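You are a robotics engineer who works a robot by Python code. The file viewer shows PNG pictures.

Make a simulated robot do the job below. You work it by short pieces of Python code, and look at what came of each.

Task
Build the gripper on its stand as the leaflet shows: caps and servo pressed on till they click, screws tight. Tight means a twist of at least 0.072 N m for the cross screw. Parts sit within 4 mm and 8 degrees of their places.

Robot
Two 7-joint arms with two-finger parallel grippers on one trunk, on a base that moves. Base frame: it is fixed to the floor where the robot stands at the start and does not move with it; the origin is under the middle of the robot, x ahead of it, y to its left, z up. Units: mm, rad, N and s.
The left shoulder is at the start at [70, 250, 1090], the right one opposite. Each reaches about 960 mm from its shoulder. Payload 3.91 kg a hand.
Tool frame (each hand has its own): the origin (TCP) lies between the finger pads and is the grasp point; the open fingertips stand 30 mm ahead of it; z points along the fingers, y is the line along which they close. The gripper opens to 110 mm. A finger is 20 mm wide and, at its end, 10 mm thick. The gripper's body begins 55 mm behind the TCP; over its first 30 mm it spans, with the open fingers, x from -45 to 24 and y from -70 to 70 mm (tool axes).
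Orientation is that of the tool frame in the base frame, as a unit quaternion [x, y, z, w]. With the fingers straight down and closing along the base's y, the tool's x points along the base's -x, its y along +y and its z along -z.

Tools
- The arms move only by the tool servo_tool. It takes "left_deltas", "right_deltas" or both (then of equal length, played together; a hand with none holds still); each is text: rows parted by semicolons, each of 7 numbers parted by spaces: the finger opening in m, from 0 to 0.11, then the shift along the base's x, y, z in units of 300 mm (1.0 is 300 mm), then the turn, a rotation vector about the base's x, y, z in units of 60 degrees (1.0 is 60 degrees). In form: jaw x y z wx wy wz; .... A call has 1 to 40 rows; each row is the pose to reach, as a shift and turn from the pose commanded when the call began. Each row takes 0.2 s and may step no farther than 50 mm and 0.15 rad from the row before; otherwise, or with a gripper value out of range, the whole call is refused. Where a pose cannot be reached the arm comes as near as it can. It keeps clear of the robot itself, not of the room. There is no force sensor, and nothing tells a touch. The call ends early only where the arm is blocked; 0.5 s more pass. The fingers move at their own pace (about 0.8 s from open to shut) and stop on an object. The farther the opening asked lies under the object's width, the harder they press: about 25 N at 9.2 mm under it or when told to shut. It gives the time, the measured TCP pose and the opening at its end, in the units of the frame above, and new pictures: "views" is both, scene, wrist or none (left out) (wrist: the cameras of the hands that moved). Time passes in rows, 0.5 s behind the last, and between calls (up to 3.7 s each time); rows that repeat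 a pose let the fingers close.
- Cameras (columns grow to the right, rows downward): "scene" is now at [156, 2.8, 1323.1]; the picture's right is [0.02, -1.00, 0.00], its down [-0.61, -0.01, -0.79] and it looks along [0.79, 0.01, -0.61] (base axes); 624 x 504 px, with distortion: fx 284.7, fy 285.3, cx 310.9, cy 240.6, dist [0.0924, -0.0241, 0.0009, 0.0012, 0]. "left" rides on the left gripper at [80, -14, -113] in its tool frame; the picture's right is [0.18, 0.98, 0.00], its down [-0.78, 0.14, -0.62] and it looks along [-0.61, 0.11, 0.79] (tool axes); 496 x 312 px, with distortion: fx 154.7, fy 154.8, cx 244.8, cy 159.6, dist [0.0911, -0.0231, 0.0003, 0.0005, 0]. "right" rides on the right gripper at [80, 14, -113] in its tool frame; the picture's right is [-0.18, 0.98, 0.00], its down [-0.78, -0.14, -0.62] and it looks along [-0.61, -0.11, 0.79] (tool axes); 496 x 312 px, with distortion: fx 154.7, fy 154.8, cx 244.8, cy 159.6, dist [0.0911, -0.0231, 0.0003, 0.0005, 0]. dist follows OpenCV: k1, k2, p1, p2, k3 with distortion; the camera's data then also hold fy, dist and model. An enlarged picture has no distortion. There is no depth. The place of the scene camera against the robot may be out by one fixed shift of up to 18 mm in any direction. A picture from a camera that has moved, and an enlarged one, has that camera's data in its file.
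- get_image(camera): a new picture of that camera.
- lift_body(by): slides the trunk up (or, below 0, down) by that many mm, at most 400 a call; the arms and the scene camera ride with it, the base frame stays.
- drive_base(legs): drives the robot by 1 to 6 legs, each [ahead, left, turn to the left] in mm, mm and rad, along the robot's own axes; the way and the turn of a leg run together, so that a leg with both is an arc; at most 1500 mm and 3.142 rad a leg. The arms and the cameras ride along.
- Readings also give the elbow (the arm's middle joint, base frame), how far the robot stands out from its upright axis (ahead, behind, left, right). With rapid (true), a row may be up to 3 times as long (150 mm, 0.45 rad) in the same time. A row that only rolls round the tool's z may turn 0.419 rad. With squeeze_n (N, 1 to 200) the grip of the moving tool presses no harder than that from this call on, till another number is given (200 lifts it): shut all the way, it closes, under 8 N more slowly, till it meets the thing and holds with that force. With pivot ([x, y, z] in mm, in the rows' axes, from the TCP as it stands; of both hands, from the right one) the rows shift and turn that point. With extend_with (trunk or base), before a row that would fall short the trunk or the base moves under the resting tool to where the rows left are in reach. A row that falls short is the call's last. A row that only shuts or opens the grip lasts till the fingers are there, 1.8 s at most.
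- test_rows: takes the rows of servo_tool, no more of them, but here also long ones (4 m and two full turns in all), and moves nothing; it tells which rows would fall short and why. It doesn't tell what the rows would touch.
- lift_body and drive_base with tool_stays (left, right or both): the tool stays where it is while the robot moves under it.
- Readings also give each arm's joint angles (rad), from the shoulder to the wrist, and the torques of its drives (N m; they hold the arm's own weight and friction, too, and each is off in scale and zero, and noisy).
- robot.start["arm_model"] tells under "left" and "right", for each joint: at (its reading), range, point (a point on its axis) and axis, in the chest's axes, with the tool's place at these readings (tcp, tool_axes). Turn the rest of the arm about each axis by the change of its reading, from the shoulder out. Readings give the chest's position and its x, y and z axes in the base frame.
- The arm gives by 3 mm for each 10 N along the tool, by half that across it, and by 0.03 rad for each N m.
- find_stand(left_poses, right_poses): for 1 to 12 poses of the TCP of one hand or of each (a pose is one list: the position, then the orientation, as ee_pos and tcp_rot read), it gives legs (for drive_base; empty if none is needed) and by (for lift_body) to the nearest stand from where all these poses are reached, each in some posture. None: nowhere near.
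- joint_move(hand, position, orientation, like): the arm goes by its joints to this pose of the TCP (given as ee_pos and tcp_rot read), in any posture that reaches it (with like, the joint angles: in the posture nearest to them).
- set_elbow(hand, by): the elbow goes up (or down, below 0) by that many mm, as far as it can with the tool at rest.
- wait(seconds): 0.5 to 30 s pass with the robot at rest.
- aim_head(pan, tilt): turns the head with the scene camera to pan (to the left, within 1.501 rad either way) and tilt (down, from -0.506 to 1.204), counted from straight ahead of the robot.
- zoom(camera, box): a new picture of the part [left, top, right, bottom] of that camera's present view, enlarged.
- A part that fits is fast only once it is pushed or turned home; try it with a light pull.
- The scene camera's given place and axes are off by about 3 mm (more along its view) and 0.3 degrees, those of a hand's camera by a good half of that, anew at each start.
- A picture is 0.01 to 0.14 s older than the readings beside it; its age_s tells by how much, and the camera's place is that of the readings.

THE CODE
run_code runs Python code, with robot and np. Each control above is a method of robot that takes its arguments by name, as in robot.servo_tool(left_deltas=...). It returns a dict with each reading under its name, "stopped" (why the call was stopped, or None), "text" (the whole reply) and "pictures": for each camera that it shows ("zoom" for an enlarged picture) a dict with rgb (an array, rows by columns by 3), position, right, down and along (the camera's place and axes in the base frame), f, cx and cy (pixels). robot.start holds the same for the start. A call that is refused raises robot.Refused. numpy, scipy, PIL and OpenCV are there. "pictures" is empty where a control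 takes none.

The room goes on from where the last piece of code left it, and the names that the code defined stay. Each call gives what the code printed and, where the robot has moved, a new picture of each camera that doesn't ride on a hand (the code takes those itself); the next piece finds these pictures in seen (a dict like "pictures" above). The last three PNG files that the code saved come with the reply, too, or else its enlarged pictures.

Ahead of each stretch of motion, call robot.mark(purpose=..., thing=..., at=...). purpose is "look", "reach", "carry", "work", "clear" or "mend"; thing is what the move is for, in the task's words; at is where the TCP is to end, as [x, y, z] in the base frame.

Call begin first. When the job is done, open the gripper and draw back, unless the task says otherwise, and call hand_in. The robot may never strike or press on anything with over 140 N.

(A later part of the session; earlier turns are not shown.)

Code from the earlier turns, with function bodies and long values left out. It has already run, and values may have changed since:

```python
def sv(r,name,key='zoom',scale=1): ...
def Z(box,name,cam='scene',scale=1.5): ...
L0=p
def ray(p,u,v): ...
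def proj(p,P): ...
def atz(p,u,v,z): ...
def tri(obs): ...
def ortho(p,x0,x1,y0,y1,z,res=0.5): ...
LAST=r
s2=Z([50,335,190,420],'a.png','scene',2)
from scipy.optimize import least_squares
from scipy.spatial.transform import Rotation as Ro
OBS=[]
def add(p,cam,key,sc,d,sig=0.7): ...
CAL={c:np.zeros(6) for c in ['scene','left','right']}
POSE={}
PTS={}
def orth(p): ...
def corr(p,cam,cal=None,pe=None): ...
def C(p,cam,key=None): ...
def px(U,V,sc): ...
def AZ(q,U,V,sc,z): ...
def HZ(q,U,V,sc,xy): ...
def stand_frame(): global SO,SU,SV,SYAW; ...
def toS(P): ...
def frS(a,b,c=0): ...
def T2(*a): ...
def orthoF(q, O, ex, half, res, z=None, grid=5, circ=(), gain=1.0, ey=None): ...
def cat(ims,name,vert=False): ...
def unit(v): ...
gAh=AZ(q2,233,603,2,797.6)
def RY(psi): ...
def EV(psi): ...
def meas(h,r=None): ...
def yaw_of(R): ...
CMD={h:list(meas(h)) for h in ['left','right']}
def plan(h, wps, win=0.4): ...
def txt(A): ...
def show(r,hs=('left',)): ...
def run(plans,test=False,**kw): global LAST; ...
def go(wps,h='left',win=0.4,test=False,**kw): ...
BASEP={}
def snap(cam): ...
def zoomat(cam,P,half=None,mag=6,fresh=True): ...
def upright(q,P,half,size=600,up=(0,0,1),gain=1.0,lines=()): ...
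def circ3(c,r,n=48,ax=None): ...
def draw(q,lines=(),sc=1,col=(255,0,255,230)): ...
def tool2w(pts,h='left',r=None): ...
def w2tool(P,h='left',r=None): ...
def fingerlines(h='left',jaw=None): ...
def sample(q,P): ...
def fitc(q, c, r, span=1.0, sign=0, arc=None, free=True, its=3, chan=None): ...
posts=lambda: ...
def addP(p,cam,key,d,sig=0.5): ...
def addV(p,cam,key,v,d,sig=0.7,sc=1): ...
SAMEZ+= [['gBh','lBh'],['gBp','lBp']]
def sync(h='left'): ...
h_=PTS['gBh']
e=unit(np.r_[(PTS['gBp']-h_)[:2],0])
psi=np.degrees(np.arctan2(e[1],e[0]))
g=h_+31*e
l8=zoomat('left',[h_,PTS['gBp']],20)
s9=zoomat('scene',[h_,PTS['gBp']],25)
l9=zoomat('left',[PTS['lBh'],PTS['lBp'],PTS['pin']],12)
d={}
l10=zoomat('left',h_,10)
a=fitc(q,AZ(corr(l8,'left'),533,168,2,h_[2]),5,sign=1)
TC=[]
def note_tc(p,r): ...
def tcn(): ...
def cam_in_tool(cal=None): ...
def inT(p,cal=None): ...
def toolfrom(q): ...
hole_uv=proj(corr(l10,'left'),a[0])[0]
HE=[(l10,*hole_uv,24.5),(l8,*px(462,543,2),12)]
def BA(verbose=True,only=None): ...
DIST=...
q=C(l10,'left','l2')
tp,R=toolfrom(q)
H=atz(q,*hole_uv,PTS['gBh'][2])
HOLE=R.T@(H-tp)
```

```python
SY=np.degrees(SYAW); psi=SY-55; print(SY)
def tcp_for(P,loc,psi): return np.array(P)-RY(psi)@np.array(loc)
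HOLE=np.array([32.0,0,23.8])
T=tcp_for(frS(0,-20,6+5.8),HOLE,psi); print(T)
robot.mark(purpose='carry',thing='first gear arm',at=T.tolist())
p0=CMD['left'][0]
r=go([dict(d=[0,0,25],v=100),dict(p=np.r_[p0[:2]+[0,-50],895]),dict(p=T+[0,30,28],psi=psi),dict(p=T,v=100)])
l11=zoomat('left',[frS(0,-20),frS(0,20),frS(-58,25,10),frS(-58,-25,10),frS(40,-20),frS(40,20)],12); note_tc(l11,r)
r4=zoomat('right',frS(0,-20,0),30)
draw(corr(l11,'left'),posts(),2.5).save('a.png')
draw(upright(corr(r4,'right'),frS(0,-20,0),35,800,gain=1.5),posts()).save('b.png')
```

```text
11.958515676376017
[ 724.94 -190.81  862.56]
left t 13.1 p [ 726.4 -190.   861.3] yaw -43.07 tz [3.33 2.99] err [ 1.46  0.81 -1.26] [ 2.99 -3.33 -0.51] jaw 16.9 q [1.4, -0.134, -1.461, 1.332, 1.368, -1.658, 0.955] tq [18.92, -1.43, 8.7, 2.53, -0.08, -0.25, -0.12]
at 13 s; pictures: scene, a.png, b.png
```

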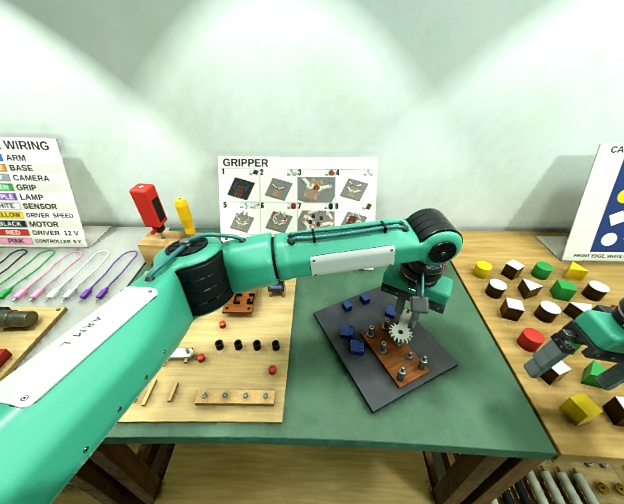

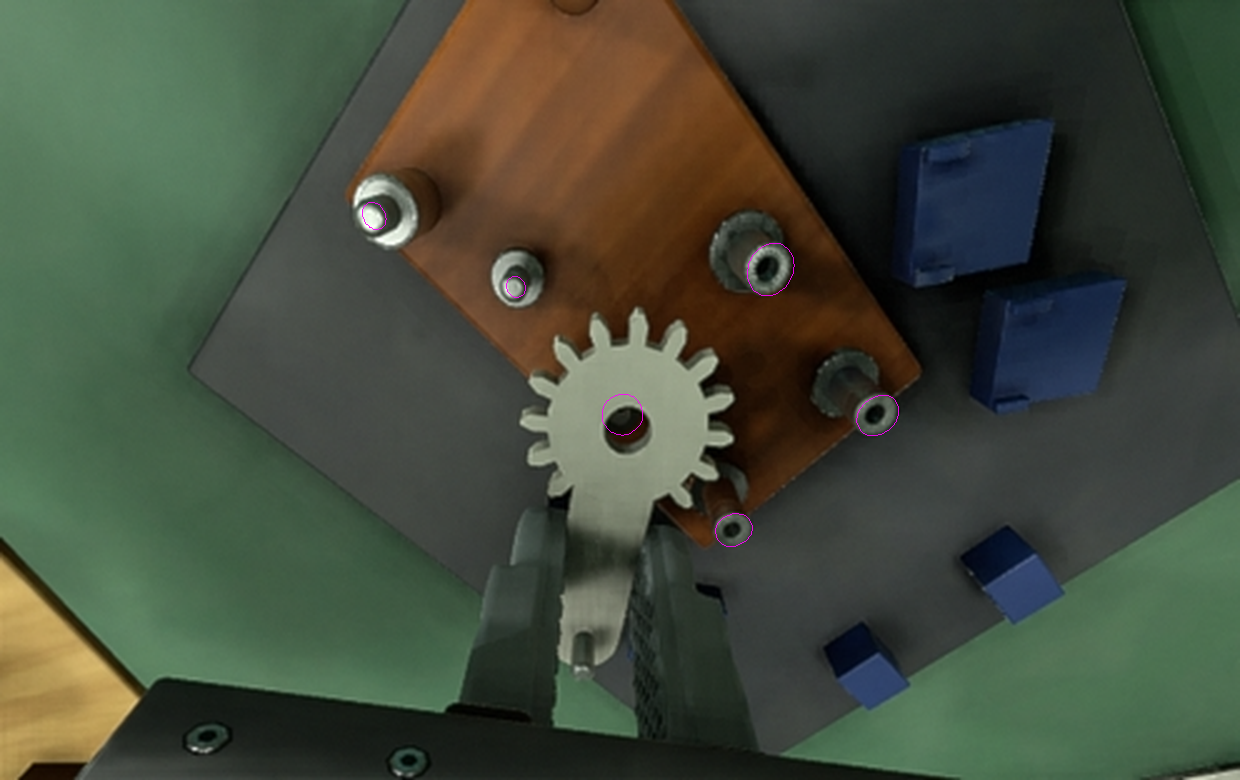

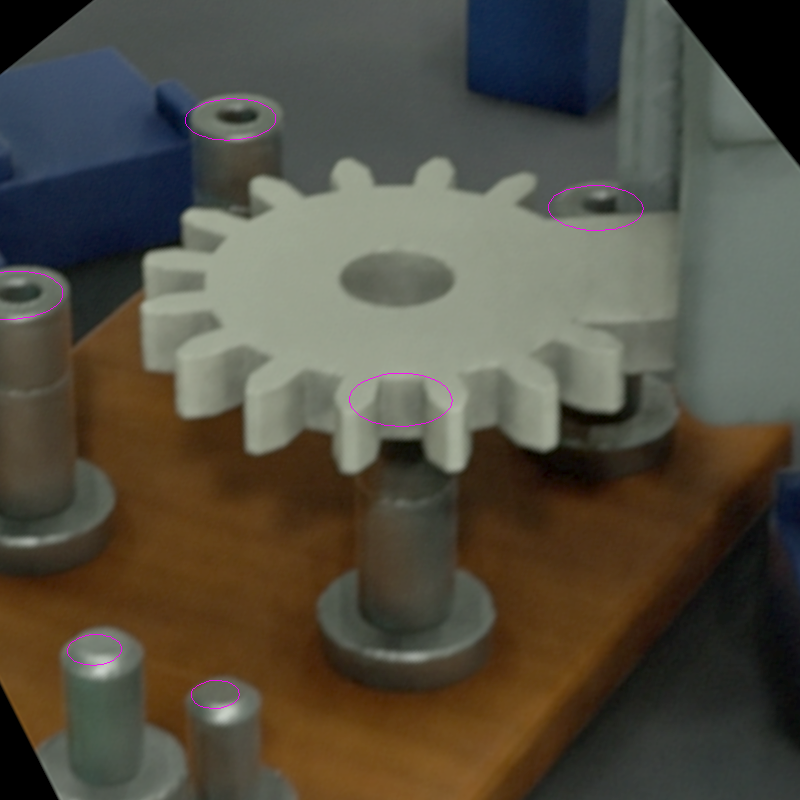

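```python
import time
def feat(cam,P,r,sign=1,span=1.2,pe=None,arc=None,chan=None,free=True,half=None):
    p=zoomat(cam,P,half or r+3,fresh=False); q=corr(p,cam,None,pe)
    c,rr,e=fitc(q,P,r,span=span,sign=sign,arc=arc,chan=chan,free=free)
    return dict(p=p,uv=proj(q,c)[0],P=np.array(P),c=c,r=rr,e=e,q=q)
def pnp(cam,F,sig=0.35,pe0=None):
    def f(x): return np.concatenate([(proj(corr(a['p'],cam,None,x),a['P'])[0]-a['uv'])/a.get('sig',sig) for a in F]+[x/[.9,.9,.9,2.5,2.5,2.5]])
    s=least_squares(f,np.zeros(6),loss='soft_l1',f_scale=2); return s.x,s.fun[:-6].reshape(-1,2)*sig
def tiles(F,name='a.png',half=7,res=0.05,n=5):
    ims=[]
    for a in F:
        d=a['c']-a['P']; ims.append(orthoF(a['q'],a['P'],SU,max(half,a['r']+2),res*max(half,a['r']+2)/7,grid=0,circ=[(d@SU,d@SV,a['r'])],gain=1.4))
    cat([cat(ims[i:i+n],None) for i in range(0,len(ims),n)],name,True)
t0=time.time()
FF={}; PE={}
for cam,ns in [('left',['ML','FL','FR','PP','NR']),('scene',['ML','FL','PP','NL','NR']),('right',['ML','FL','PP','NL','NR'])]:
    snap(cam); FF[cam]=[dict(feat(cam,PTS[n],2.2,1) if n[0] in 'MF' else feat(cam,PTS[n]-[0,0,1],3,0,span=.8),n=n) for n in ns]
    print(cam,[(a['n'],(a['c']-a['P'])[:2],a['r'],a['e']) for a in FF[cam]])
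tiles(FF['left']+FF['scene']+FF['right']); print(time.time()-t0)
```

```text
left [('ML', array([-0.49, -0.41]), np.float64(2.26), 0.011), ('FL', array([-0.67, -0.33]), np.float64(2.23), 0.013), ('FR', array([-0.48, -0.21]), np.float64(2.24), 0.015), ('PP', array([-0.08, -0.68]), np.float64(2.98), 0.021), ('NR', array([ 0.15, -0.08]), np.float64(2.99), 0.088)]
scene [('ML', array([-0.32, -0.11]), np.float64(2.25), 0.027), ('FL', array([-0.3 , -0.23]), np.float64(2.2), 0.039), ('PP', array([-0.16, -0.39]), np.float64(2.78), 0.078), ('NL', array([-0.35, -0.31]), np.float64(2.56), 0.107), ('NR', array([-0.12, -0.31]), np.float64(2.54), 0.12)]
right [('ML', array([ 0.64, -0.01]), np.float64(2.1), 0.088), ('FL', array([1.04, 0.04]), np.float64(2.03), 0.111), ('PP', array([ 0.84, -0.07]), np.float64(3.12), 0.098), ('NL', array([0.95, 0.56]), np.float64(3.12), 0.072), ('NR', array([1.11, 0.31]), np.float64(3.09), 0.064)]
7.072006940841675
at 13 s; pictures: a.png
```

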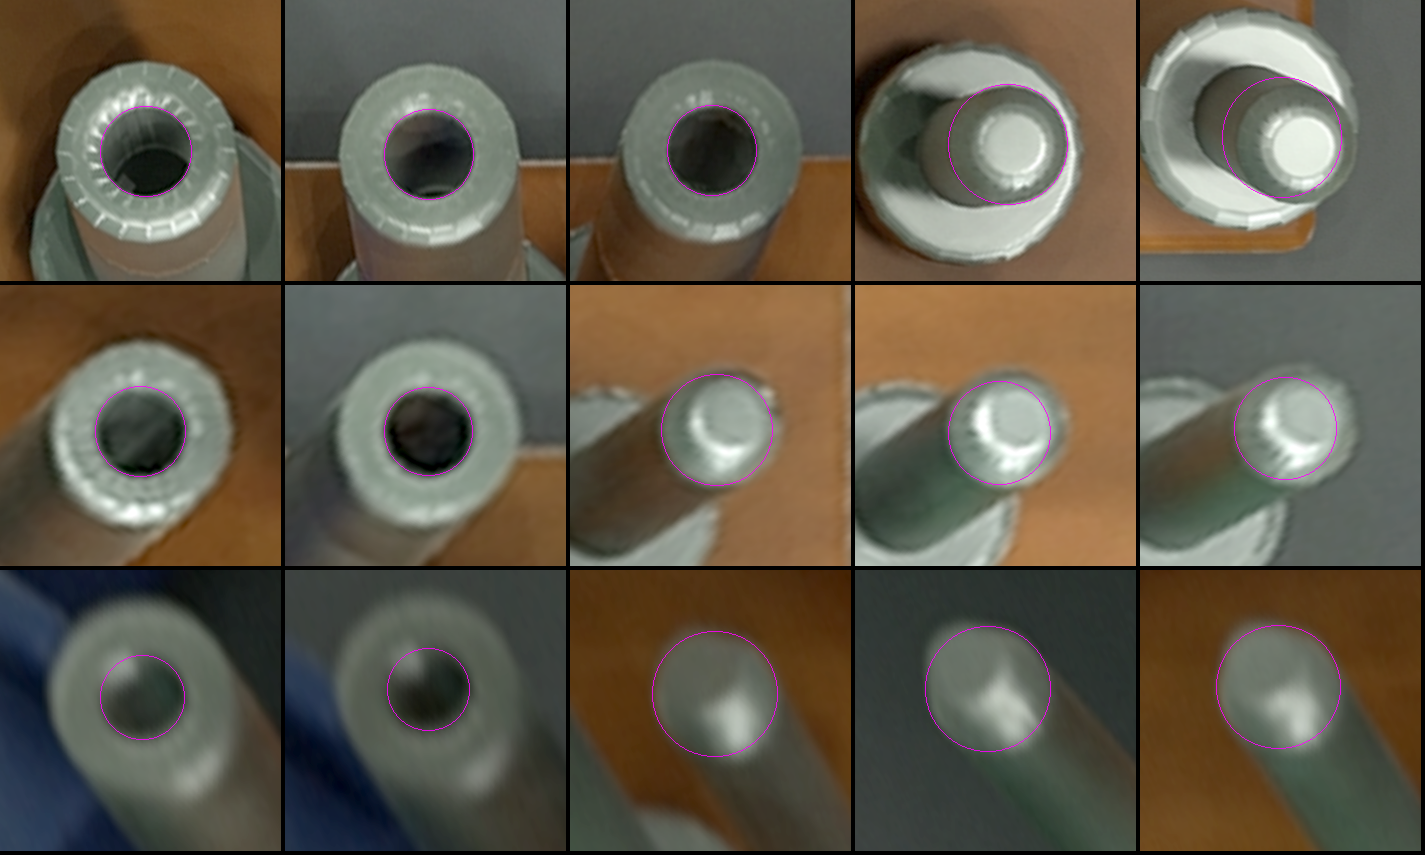

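```python
def holes_pnp(cam,ns,fresh=True):
    if fresh: snap(cam)
    F=[dict(feat(cam,PTS[n],2.22,1,span=1.5),n=n) for n in ns]; F=[a for a in F if abs(a['r']-2.2)<0.25 and a['e']<0.15]
    pe,res=pnp(cam,F); print(cam,[a['n'] for a in F],'pe',pe,'res',np.abs(res).max().round(2)); PE[cam]=pe; FF[cam]=F; return pe
for cam in FF:
    F=[a for a in FF[cam] if a['n'][0] in 'MF']; PE[cam],res=pnp(cam,F); print(cam,PE[cam],res.ravel())
tp,R=toolfrom(corr(BASEP['left'],'left',None,PE['left'])); print('tool',tp,CMD['left'][0],yaw_of(R),R[:,2]*1e3)
Hh=tp+R@HOLE; G={cam:feat(cam,Hh,5.03,1,span=1.5,pe=PE[cam]) for cam in FF}
for cam,a in G.items(): print(cam,toS(a['c']),a['r'],a['e'])
for cs in [('left','scene'),('left','right'),('scene','right'),('left','scene','right')]:
    X,e=tri([(G[c]['q'],*G[c]['uv']) for c in cs]); print(cs,toS(X),e,R.T@(X-tp))
print(toS(PTS['MR']))
tiles(list(G.values()))
```

```text
left [ 0.35  0.29 -0.17  0.42 -0.33  3.02] [ 0.   -0.03  0.1   0.19 -0.11 -0.16]
scene [-0.03 -0.08  0.01  0.09 -0.57 -0.52] [ 0.1  -0.06 -0.11  0.05]
right [ 0.36 -0.06  0.34  0.97  0.31 -1.35] [-0.    0.29  0.02 -0.32]
tool [ 725.82 -189.71  861.55] [ 724.94 -190.81  862.56] -43.19862841576701 [   3.35    4.24 -999.99]
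left [  0.84 -19.01  10.81] 5.02 0.024
scene [  0.91 -19.28  10.81] 5.01 0.026
right [  1.36 -18.48  10.81] 4.96 0.043
('left', 'scene') [  0.63 -18.88  11.44] [0.03, 0.03] [32.44 -0.46 23.16]
('left', 'right') [  0.68 -18.87  11.26] [0.04, 0.04] [32.41 -0.42 23.34]
('scene', 'right') [  0.61 -18.91  11.33] [0.05, 0.05] [32.42 -0.5  23.27]
('left', 'scene', 'right') [  0.65 -18.9   11.32] [0.04, 0.05, 0.06] [32.41 -0.46 23.29]
[  0.07 -20.09  -0.01]
at 13 s; pictures: a.png
```

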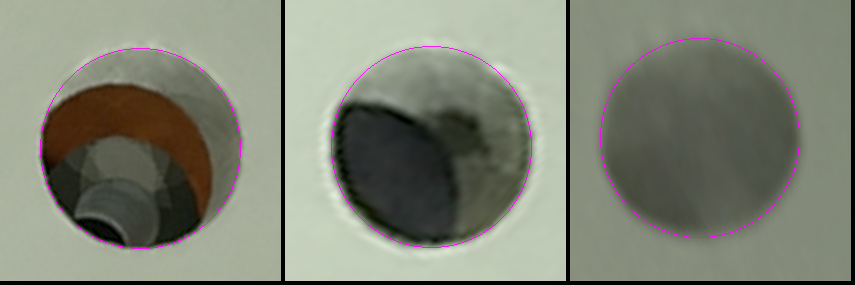

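```python
X,_=tri([(G[c]['q'],*G[c]['uv']) for c in G])
def multi(P,r,sign=1,cams=('left','scene','right'),span=1.5,name='a.png',**kw):
    G={c:feat(c,P,r,sign,span=span,pe=PE[c],**kw) for c in cams}
    X,e=tri([(a['q'],*a['uv']) for a in G.values()]) if len(cams)>1 else (G[cams[0]]['c'],0)
    print(' multi',toS(X),e,[(c,toS(a['c'])[:2],a['r'],a['e']) for c,a in G.items()])
    if name: tiles(list(G.values()),name)
    return X,G
d=PTS['MR']-X; d[2]=-4.3; print(d)
r=go([dict(d=d,v=15)])
holes_pnp('left',['ML','FL','FR']);holes_pnp('scene',['ML','FL']);holes_pnp('right',['ML','FL'])
tp,R=toolfrom(corr(BASEP['left'],'left',None,PE['left'])); print('tool',tp,CMD['left'][0],yaw_of(R),R[:,2]*1e3); note_tc(BASEP['left'],r)
X2,G=multi(X+d,5.02,name=None); print('moved',X2-X)
pp=zoomat('left',X2+55*EV(psi)+[0,0,6],12); q=corr(pp,'left',None,PE['left'])
orthoF(q,X2+55*EV(psi)+[0,0,12.5],EV(psi),15,0.05).save('a.png')
```

```text
[-0.32 -1.28 -4.3 ]
left t 14.1 p [ 725.2 -191.   857.6] yaw -43.07 tz [3.33 2.99] err [ 0.58  1.09 -0.66] [ 2.99 -3.33 -0.51] jaw 16.9 q [1.401, -0.138, -1.477, 1.325, 1.375, -1.642, 0.955] tq [18.82, -1.71, 7.87, 3.2, -0.27, -0.15, -0.14]  
left ['ML', 'FL', 'FR'] pe [ 1.04 -0.65 -0.87  1.26  0.68  1.64] res 0.12
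scene ['ML', 'FL'] pe [-0.04 -0.09  0.06  0.15 -0.6  -0.54] res 0.09
right ['ML', 'FL'] pe [ 0.41 -0.07  0.22  1.26  0.07 -0.95] res 0.29
tool [ 725.77 -191.19  858.02] [ 724.62 -192.09  858.26] -43.20715469061204 [   3.02    6.03 -999.98]
 multi [  0.36 -20.27   7.76] [0.05, 0.09, 0.11] [('left', array([  0.57, -20.48]), np.float64(5.03), 0.023), ('scene', array([  0.81, -20.79]), np.float64(5.01), 0.027), ('right', array([  1.35, -19.65]), np.float64(4.98), 0.042)]
moved [-0.01 -1.4  -3.55]
at 14 s; pictures: scene, a.png
```

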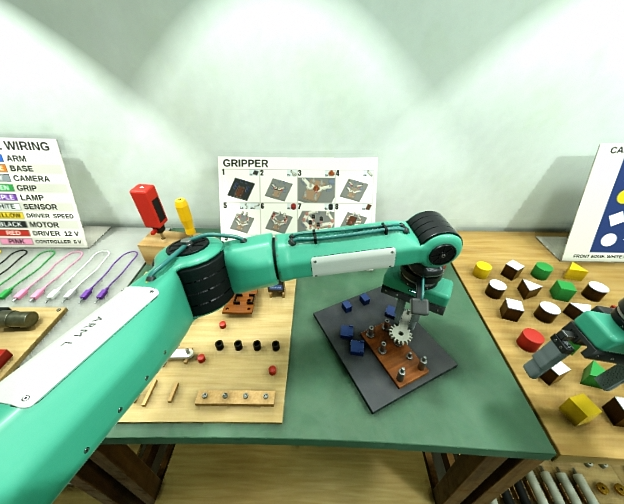

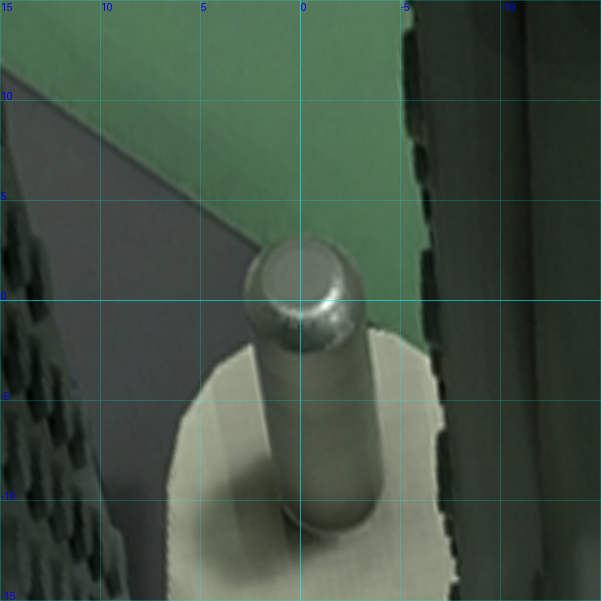

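```python
d=PTS['MR']-X2; d[2]=-5.5
r=go([dict(d=[d[0],d[1],-0.7],v=10),dict(d=[0,0,-4.8],v=12)],win=0.2)
holes_pnp('left',['ML','FL','FR']);holes_pnp('scene',['ML','FL']);holes_pnp('right',['ML','FL'])
tp,R=toolfrom(corr(BASEP['left'],'left',None,PE['left'])); print('tool',tp,CMD['left'][0],yaw_of(R),R[:,2]*1e3); note_tc(BASEP['left'],r)
X3,G=multi(X2+d,5.02,span=0.7); print('moved',X3-X2,R.T@(X3-tp))
```

```text
left t 15.0 p [ 723.  -190.6  855.9] yaw -43.07 tz [1.47 3.72] err [-1.3   1.38  3.14] [ 3.72 -1.47 -0.51] jaw 16.9 q [1.398, -0.138, -1.478, 1.323, 1.374, -1.642, 0.955] tq [16.88, -1.41, 5.86, 2.46, 0.0, -0.28, -0.15]  
left ['ML', 'FL', 'FR'] pe [ 0.55  0.87 -1.16 -0.3   0.53  2.27] res 0.14
scene ['ML', 'FL'] pe [-0.05 -0.08  0.03  0.15 -0.6  -0.45] res 0.09
right ['ML', 'FL'] pe [ 0.3  -0.1   0.31  0.87  0.36 -1.36] res 0.28
tool [ 724.5  -190.45  855.9 ] [ 724.3  -191.98  852.76] -43.19118999242116 [   1.96    7.23 -999.97]
 multi [  0.15 -20.52   2.41] [0.19, 0.16, 0.11] [('left', array([  0.38, -20.51]), np.float64(5.13), 0.019), ('scene', array([  0.11, -20.73]), np.float64(4.69), 0.132), ('right', array([  0.21, -20.39]), np.float64(5.0), 0.132)]
moved [-0.15 -0.29 -5.36] [30.82 -0.4  26.63]
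at 15 s; pictures: scene, a.png
```

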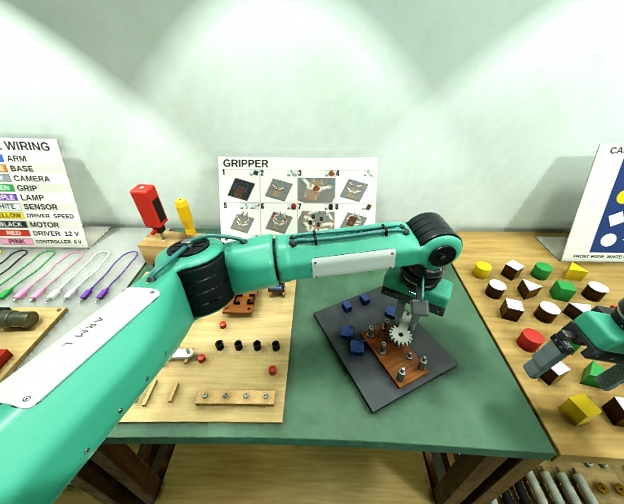

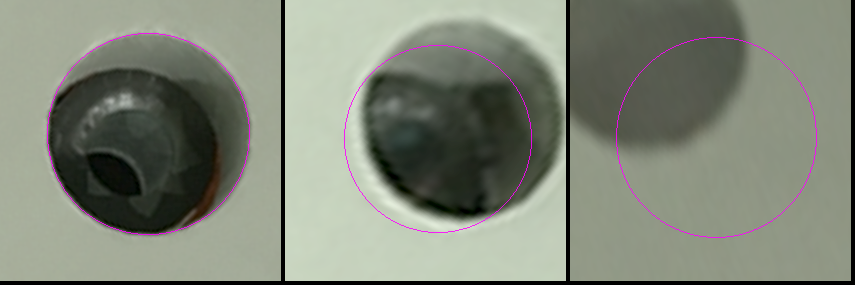

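```python
X3,G=multi(tp+R@[32.4,-0.46,23.3],5.02,span=1.5,name=None); print(R.T@(X3-tp))
r4=zoomat('right',frS(0,-20,0),25); s=zoomat('scene',frS(0,-20,0),25); l=zoomat('left',frS(0,-20,0),12)
cat([draw(upright(corr(r4,'right',None,PE['right']),frS(0,-20,0),30,700,gain=1.5),posts()),draw(upright(corr(s,'scene',None,PE['scene']),frS(0,-20,0),30,700,gain=1.2),posts())],'a.png')
draw(corr(l,'left',None,PE['left']),posts()+[circ3(PTS['MR'],2.2),circ3(X3,5),circ3(X3-[0,0,5.8],5)],2.5).save('b.png')
```

```text
multi [ -0.64 -19.72   5.84] [0.02, 0.05, 0.06] [('left', array([ -0.61, -19.76]), np.float64(5.01), 0.021), ('scene', array([ -0.55, -19.81]), np.float64(5.0), 0.021), ('right', array([ -0.58, -19.64]), np.float64(4.95), 0.035)]
[31.94 -0.57 23.21]
at 15 s; pictures: a.png, b.png
```

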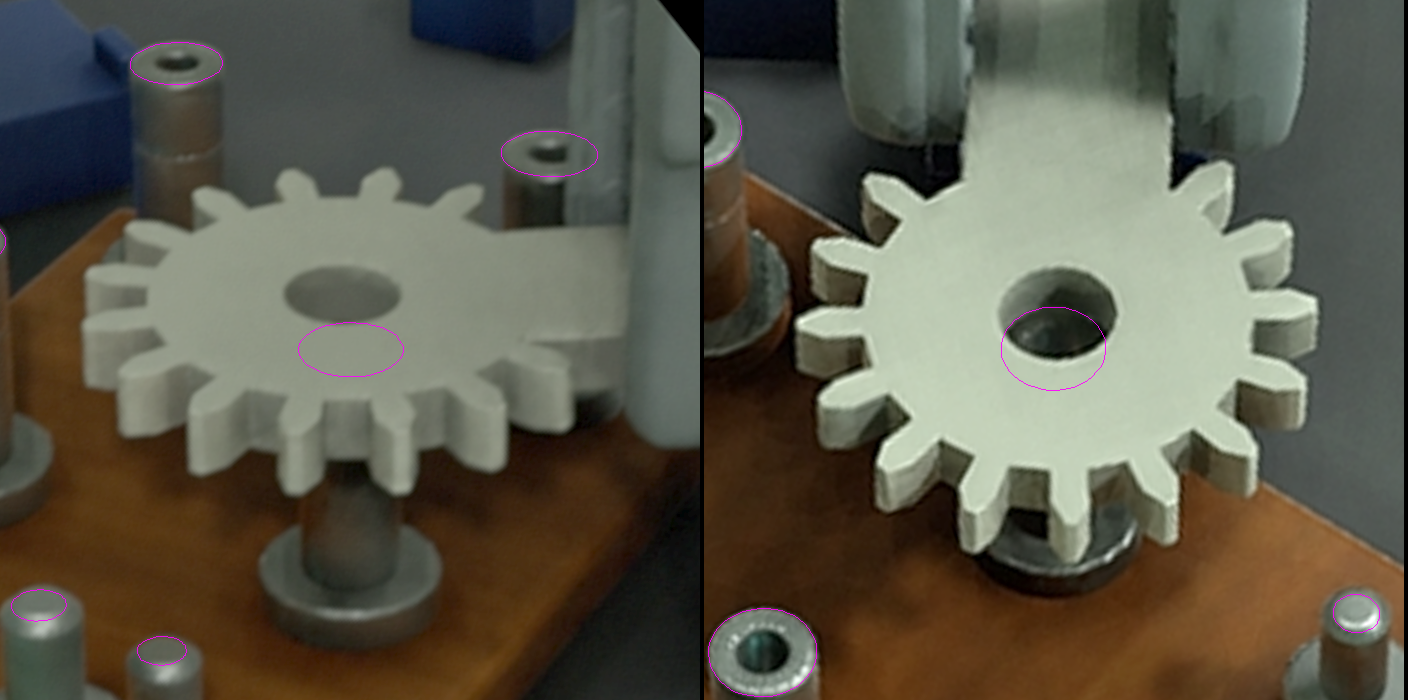

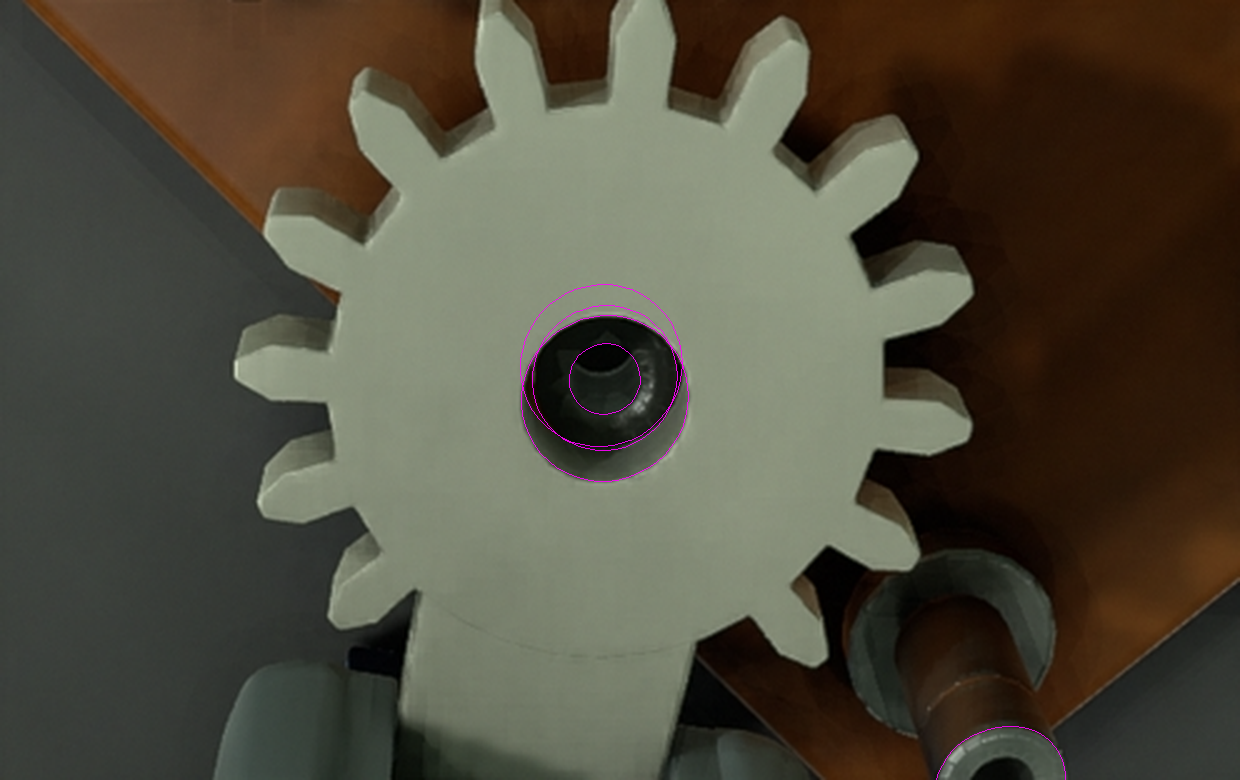

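```python
def state(ns=None,cams=('left','scene','right')):
    ns=ns or VIS
    for c in cams: holes_pnp(c,ns[c])
    tp,R=toolfrom(corr(BASEP['left'],'left',None,PE['left'])); print('tool',tp,'-cmd',tp-CMD['left'][0],'yaw %.2f'%yaw_of(R),R[:2,2]*1e3); note_tc(BASEP['left'],LAST); return tp,R
VIS=dict(left=['ML','FL','FR'],scene=['ML','FL'],right=['ML','FL'])
HOLE=R.T@(X3-tp)
d=PTS['MR']-X3; d[2]=1.6
robot.mark(purpose='work',thing='first gear arm onto its post',at=(CMD['left'][0]+d).tolist())
r=go([dict(d=d,v=6)],win=0.2)
tp,R=state(); X4,G=multi(tp+R@HOLE,5.02,span=1.2); print(R.T@(X4-tp))
```

```text
left t 16.0 p [ 724.6 -191.4  854.7] yaw -43.07 tz [1.47 3.72] err [-0.48  0.79  0.34] [ 3.72 -1.47 -0.51] jaw 16.9 q [1.398, -0.138, -1.478, 1.319, 1.372, -1.641, 0.951] tq [18.38, -0.8, 7.38, 2.41, -0.77, 0.02, -0.12]  
left ['ML', 'FL', 'FR'] pe [-0.35  0.36 -0.58  0.47 -0.41  2.49] res 0.23
scene ['ML', 'FL'] pe [-0.03 -0.08  0.02  0.09 -0.61 -0.57] res 0.11
right ['ML', 'FL'] pe [ 0.44 -0.08  0.18  1.65 -0.5  -0.59] res 0.28
tool [ 725.6  -190.65  855.19] -cmd [0.53 1.54 0.83] yaw -43.15 [0.63 5.12]
 multi [  0.54 -20.32   4.78] [0.04, 0.06, 0.09] [('left', array([  0.46, -20.29]), np.float64(4.99), 0.021), ('scene', array([  0.44, -20.14]), np.float64(5.0), 0.028), ('right', array([ -0.09, -20.57]), np.float64(4.95), 0.055)]
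[31.73 -0.46 23.54]
at 16 s; pictures: scene, a.png
```

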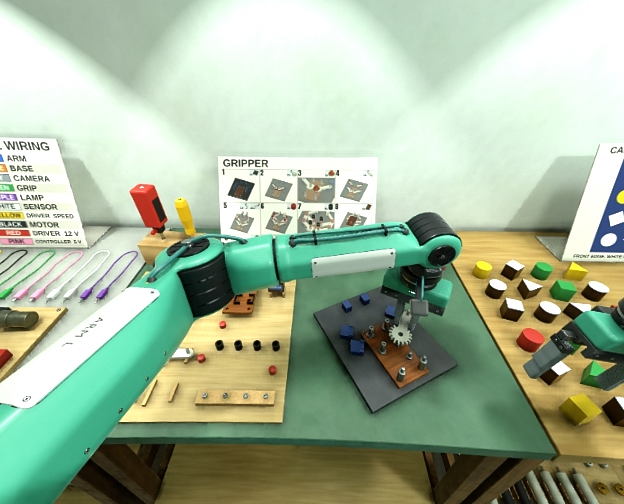

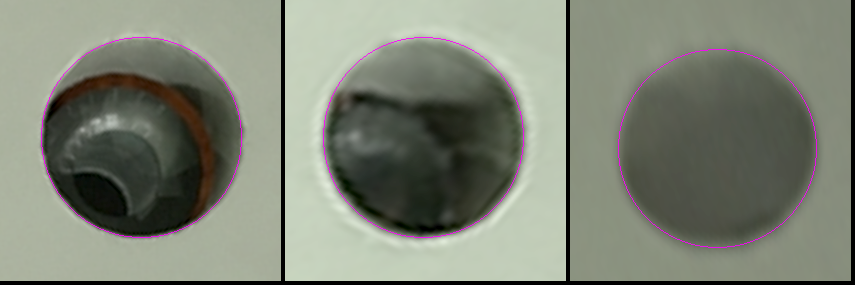

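```python
d=(PTS['MR']-X4)*0.6; d[2]=-17.6
robot.mark(purpose='carry',thing='first gear arm',at=(CMD['left'][0]+d).tolist())
r=go([dict(d=d,v=25)])
tp,R=state(); print(toS(tp+R@HOLE))
def views(P,half=40,name='a.png',cams=('right','scene'),lines=(),size=700):
    ims=[]
    for c in cams:
        p=zoomat(c,P,half*0.8); ims.append(draw(upright(corr(p,c,None,PE.get(c)),P,half,size,gain=1.5 if c=='right' else 1.2),lines))
    cat(ims,name)
views(frS(15,-40,-15),45)
```

```text
left t 17.4 p [ 724.5 -192.   838.5] yaw -43.07 tz [4.46 0.39] err [-0.27  0.12  1.74] [ 0.39 -4.46 -0.51] jaw 17.2 q [1.374, -0.138, -1.494, 1.316, 1.349, -1.62, 0.949] tq [17.54, -1.35, 7.15, 2.83, -0.11, -0.03, -0.05]  
left ['ML', 'FL', 'FR'] pe [ 0.34  0.44 -0.74  0.58  0.18  3.12] res 0.18
scene ['ML', 'FL'] pe [-0.02 -0.06 -0.01  0.06 -0.48 -0.49] res 0.1
right ['ML', 'FL'] pe [ 0.4  -0.09  0.22  1.43 -0.21 -0.85] res 0.29
tool [ 725.07 -191.02  838.47] -cmd [0.29 1.09 1.71] yaw -43.20 [4.11 3.79]
[ -0.17 -20.49 -11.71]
at 17 s; pictures: scene, a.png
```

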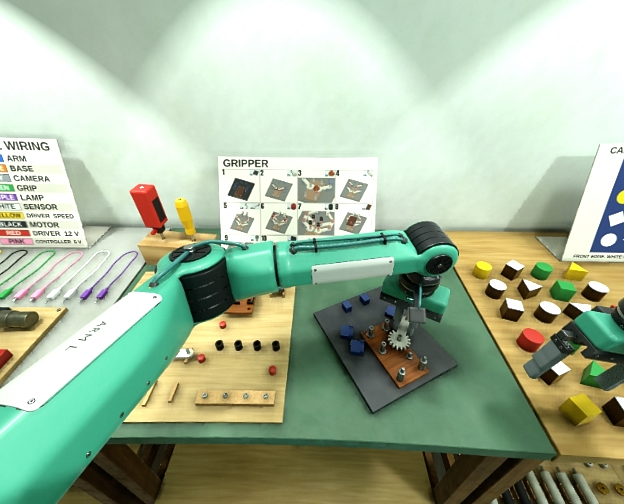

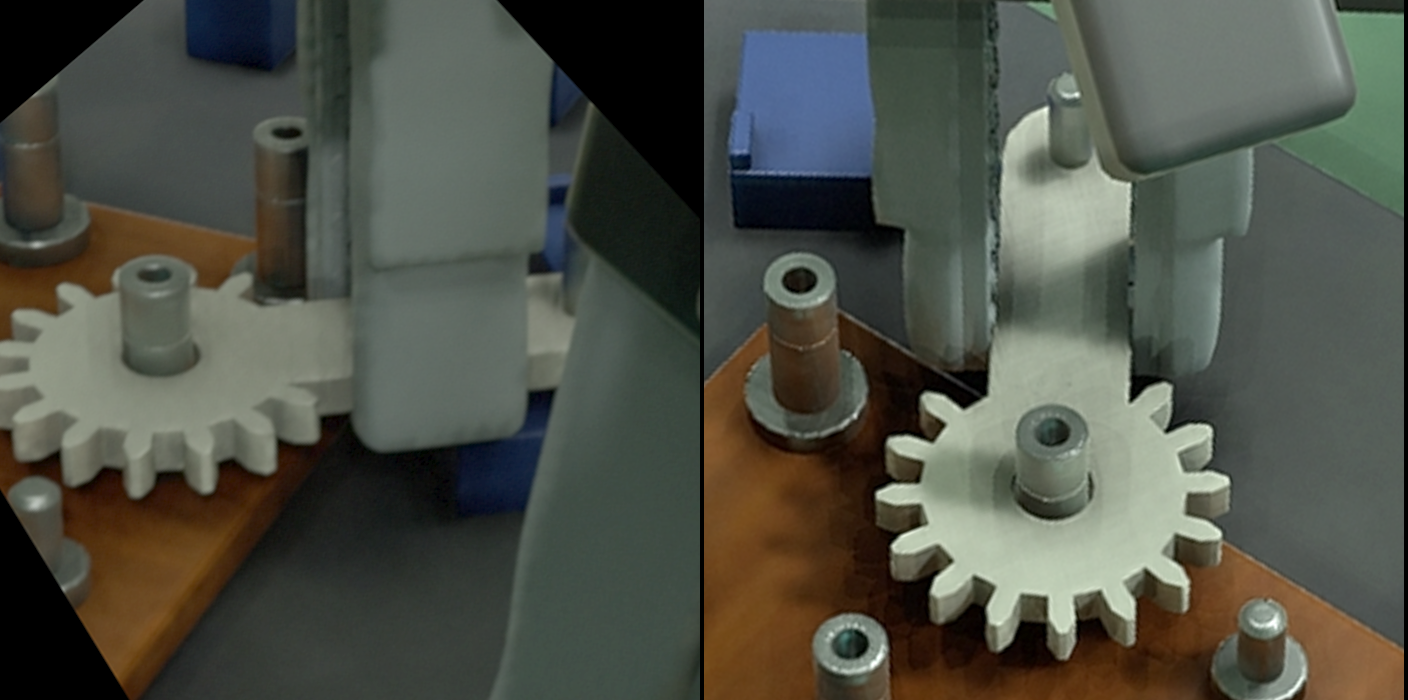

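```python
q2=C(s2,'scene','s0'); zt=PTS['gBh'][2]
gAh=fitc(q2,np.r_[gAh[:2],zt],5,sign=1)[0]; gAp=AZ(q2,483,578,2,PTS['gBp'][2]); e=unit(np.r_[(gAp-gAh)[:2],0]); psiA=np.degrees(np.arctan2(e[1],e[0])); print(gAh,psiA)
robot.mark(purpose='clear',thing='first gear arm',at=(CMD['left'][0]+[0,0,40]).tolist())
r=go([dict(jaw=24,hold=0.3),dict(d=[0,0,45],v=100)],win=0.2)
tp,R=state(); views(frS(10,-30,-15),50)
```

```text
[763.61 428.52 799.05] -105.3852417423218
left t 19.0 p [ 725.9 -190.3  882.5] yaw -43.07 tz [4.06 4.85] err [1.13 1.82 0.74] [ 4.85 -4.06 -0.51] jaw 23.2 q [1.426, -0.14, -1.44, 1.326, 1.388, -1.682, 0.955] tq [18.43, -1.89, 8.33, 2.61, -0.06, -0.32, -0.13]  
left ['ML', 'FL', 'FR'] pe [-0.91  0.92 -1.41 -0.48 -0.33  0.71] res 0.22
scene ['ML', 'FL'] pe [-0.02 -0.07  0.04  0.07 -0.53 -0.52] res 0.09
right ['ML', 'FL'] pe [ 0.35 -0.13  0.2   1.23  0.03 -1.  ] res 0.25
tool [ 726.2  -190.75  882.36] -cmd [1.43 1.36 0.6 ] yaw -43.16 [3.21 3.04]
at 19 s; pictures: scene, a.png
```

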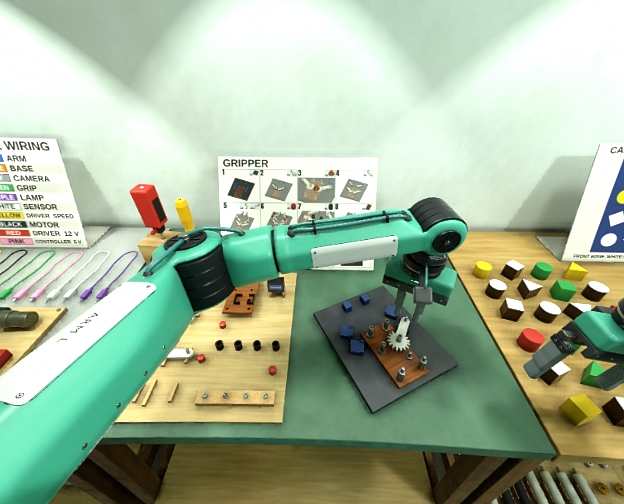

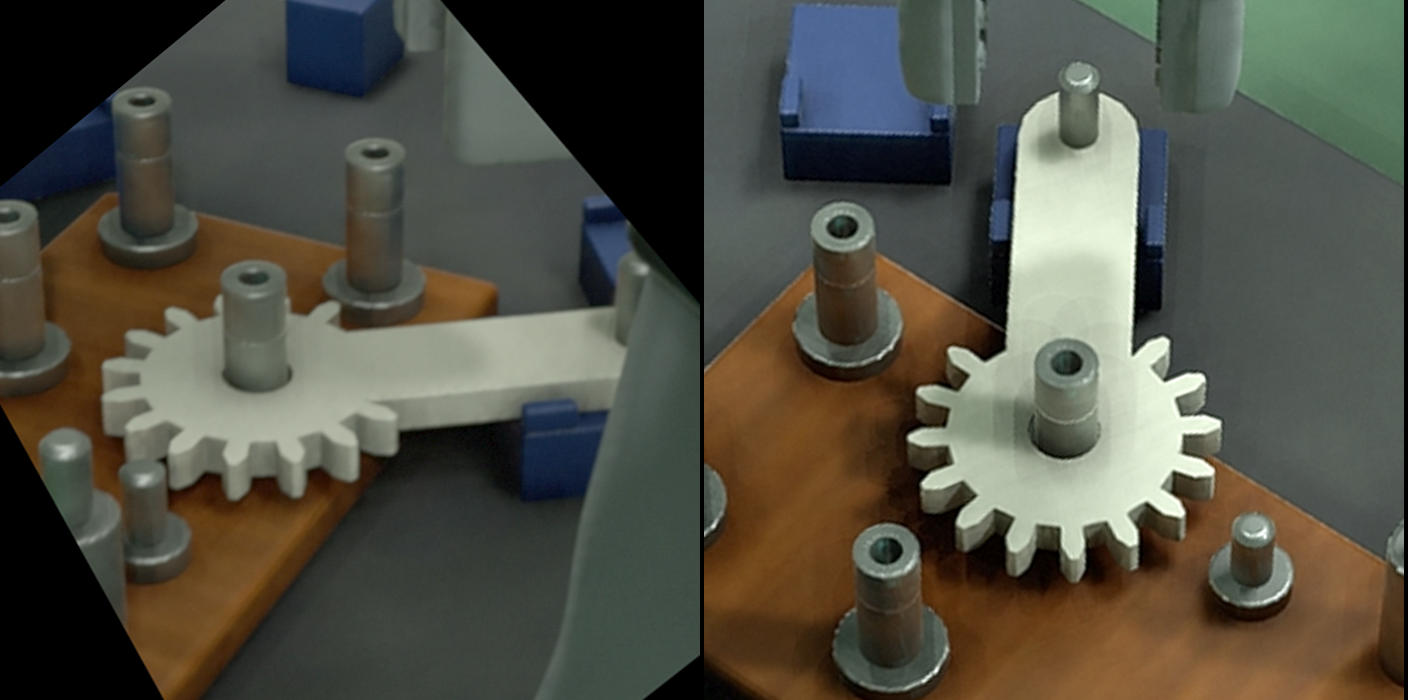

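```python
OFFB=np.array([1.0,-1.0,-0.5]); OFFS=np.array([1.0,1.1,-0.3])
def pick(g,psi,jaw,thing,zt=895,via=(),close=True,vend=50,**kw):
    robot.mark(purpose='reach',thing=thing,at=[float(x) for x in g])
    c=np.array(g)-OFFB; p0=CMD['left'][0]; u=unit(np.r_[(p0-c)[:2],0])
    w=list(via)+[dict(p=np.r_[(c+u*35)[:2],max(zt,c[2]+50)],psi=psi,jaw=jaw,**kw),dict(p=c+[0,0,30],v=150),dict(p=c,v=vend,hold=0.4)]
    if close: w.append(dict(jaw=0,hold=0.6))
    return go(w)
g=gAh+31*EV(psiA); g[2]=zt+25.2
r=pick(g,psiA,32,'second gear arm')
l=zoomat('left',[gAh,gAp],20); q=corr(l,'left'); note_tc(l,r)
a=fitc(q,gAh,5,sign=1,span=2); print(a,w2tool(a[0]))
draw(q,fingerlines()+[circ3(gAh,5)],2).save('a.png')
```

```text
left t 25.6 p [753.6 398.7 824.4] yaw -105.53 tz [ 2.42 -3.19] err [-0.78 -0.93 -0.35] [-3.18 -2.42 -2.47] jaw 17.2 q [1.213, 1.442, -1.428, 2.258, 1.398, -1.431, -0.757] tq [8.38, 4.1, 7.07, 2.56, -0.05, -0.05, -0.06]  
(array([763.77, 427.09, 799.05]), np.float64(4.99), 0.017) [30.13  2.12 25.28]
at 26 s; pictures: scene, a.png
```

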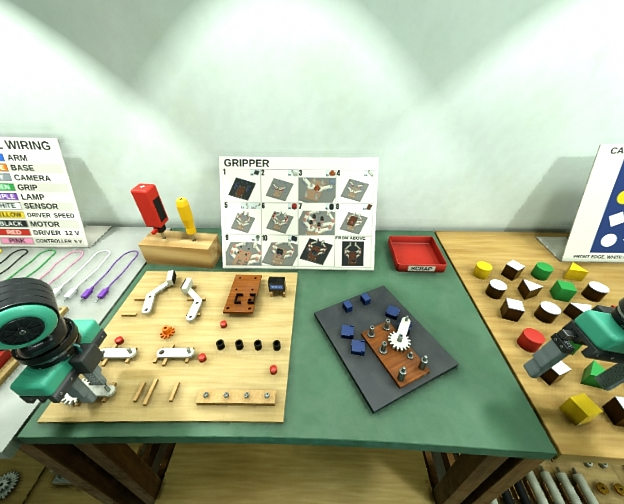

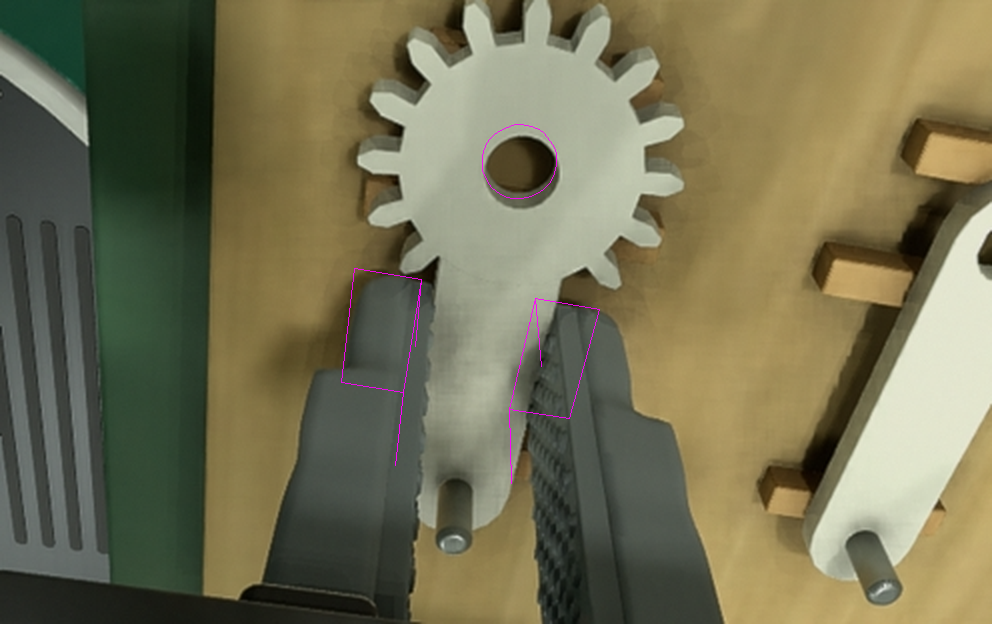

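```python
print(np.array([t[0] for t in TC]))
_t,_M=cam_in_tool(); uvh=proj(q,a[0])[0]
print(atz(inT(l),*uvh,25.2), atz(inT(l),*px(454,541,2),12.2), atz(inT(l10),*hole_uv,23.3),atz(inT(l8),*px(462,543,2),10.3))
dy=np.mean([atz(inT(l),*uvh,25.2)[1],atz(inT(l),*px(454,541,2),12.2)[1],atz(inT(l10),*hole_uv,23.3)[1],atz(inT(l8),*px(462,543,2),10.3)[1]])
CT=(_t-[0,dy,0],_M); print(CT)
def cam_in_tool(cal=None): return CT
def note_tc(p,r): pass
def fingerlines(q=None,jaw=None):
    tp,R=toolfrom(q); j=(LAST['left_gripper_width'] if jaw is None else jaw)/2; L=[]
    for s in (1,-1): L.append(tp+np.array([[10,s*j,10],[10,s*j,30],[-10,s*j,30],[-10,s*j,10],[-10,s*j,30],[-10,s*(j+10),30],[10,s*(j+10),30],[10,s*j,30]])@R.T)
    return L
HOLE=atz(inT(l),*uvh,25.2); print(HOLE)
def carry(T,psi,thing,zt=895,lift=25,test=False,vend=60,off=None,**kw):
    robot.mark(purpose='carry',thing=thing,at=[float(x) for x in T])
    c=np.array(T)-(OFFS if off is None else off); p0=CMD['left'][0]; u=unit(np.r_[(c-p0)[:2],0]); zt=max(zt,c[2]+25)
    return go([dict(d=[0,0,lift],v=90),dict(p=np.r_[(p0+u*40)[:2],zt]),dict(p=np.r_[(c-u*25)[:2],zt],psi=psi,**kw),dict(p=c+[0,0,14],v=120),dict(p=c,v=vend)],test=test)
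psi=SY+55; T=tcp_for(PTS['ML']+[0,0,6+3.5],HOLE,psi); print(T)
carry(T,psi,'second gear arm',test=True)
```

```text
[[  79.43  -15.3  -114.94]
 [  79.32  -14.21 -114.68]
 [  80.3   -15.46 -114.8 ]
 [  77.69  -15.62 -115.1 ]
 [  77.87  -14.72 -113.54]
 [  78.53  -13.42 -114.54]
 [  78.68  -14.08 -113.88]
 [  78.42  -13.56 -112.66]
 [  79.6   -12.49 -113.53]]
[29.21  0.14 25.2 ] [-25.46   0.35  12.2 ] [31.95  0.26 23.3 ] [-22.82   0.09  10.3 ]
(array([  79.36,  -14.43, -114.62]), array([[ 0.18, -0.78, -0.6 ],
       [ 0.98,  0.14,  0.11],
       [ 0.  , -0.61,  0.79]]))
[29.21 -0.07 25.2 ]
[ 704.6  -103.02  861.66]
29 rows every row is in reach
at 26 s; pictures: scene
```

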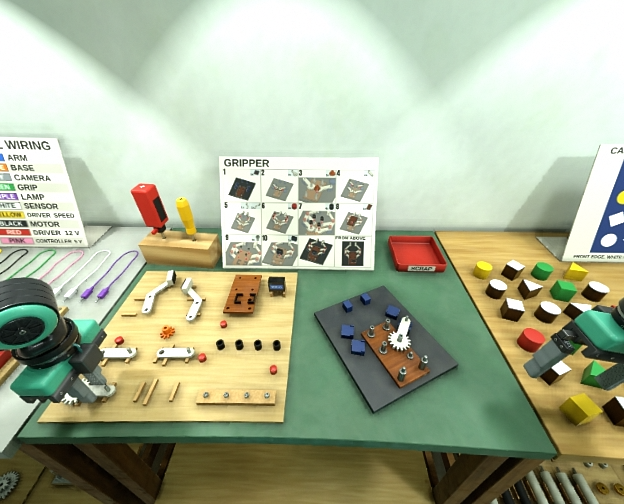

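```python
r=carry(T,psi,'second gear arm')
VIS=dict(left=['MR','FL','FR'],scene=['MR','FR','FL'],right=['MR','FR','FL'])
tp,R=state(); X,G=multi(tp+R@HOLE,5.02,span=1.5,name='b.png'); print(R.T@(X-tp),toS(PTS['ML']))
views(frS(5,15,0),50)
```

```text
left t 32.2 p [ 704.7 -105.5  861.8] yaw 66.90 tz [1.67 1.1 ] err [ 1.1  -1.38 -0.16] [ 1.1  -1.67 -0.97] jaw 17.2 q [1.361, 0.068, -1.445, 1.67, 1.368, -1.698, 3.002] tq [17.15, -1.29, 9.17, 3.19, -0.17, -0.24, -0.2]  
left ['MR', 'FL', 'FR'] pe [-0.58  0.17 -0.42 -0.03 -1.49  0.43] res 0.07
scene ['MR'] pe [-0.07 -0.04  0.03  0.21 -0.34  0.05] res 0.0
right ['MR', 'FR', 'FL'] pe [ 0.29  0.07 -0.04  0.73 -0.09 -2.2 ] res 0.26
tool [ 703.55 -104.96  862.09] -cmd [-0.05 -0.83  0.13] yaw 66.82 [1.1  1.49]
 multi [-1.49 18.53  9.64] [0.06, 0.04, 0.05] [('left', array([-1.48, 18.39]), np.float64(4.99), 0.01), ('scene', array([-1.64, 18.68]), np.float64(5.01), 0.029), ('right', array([-1.81, 18.36]), np.float64(4.92), 0.06)]
[29.03  0.04 25.43] [-0.05 19.91  0.  ]
at 32 s; pictures: scene, b.png, a.png
```

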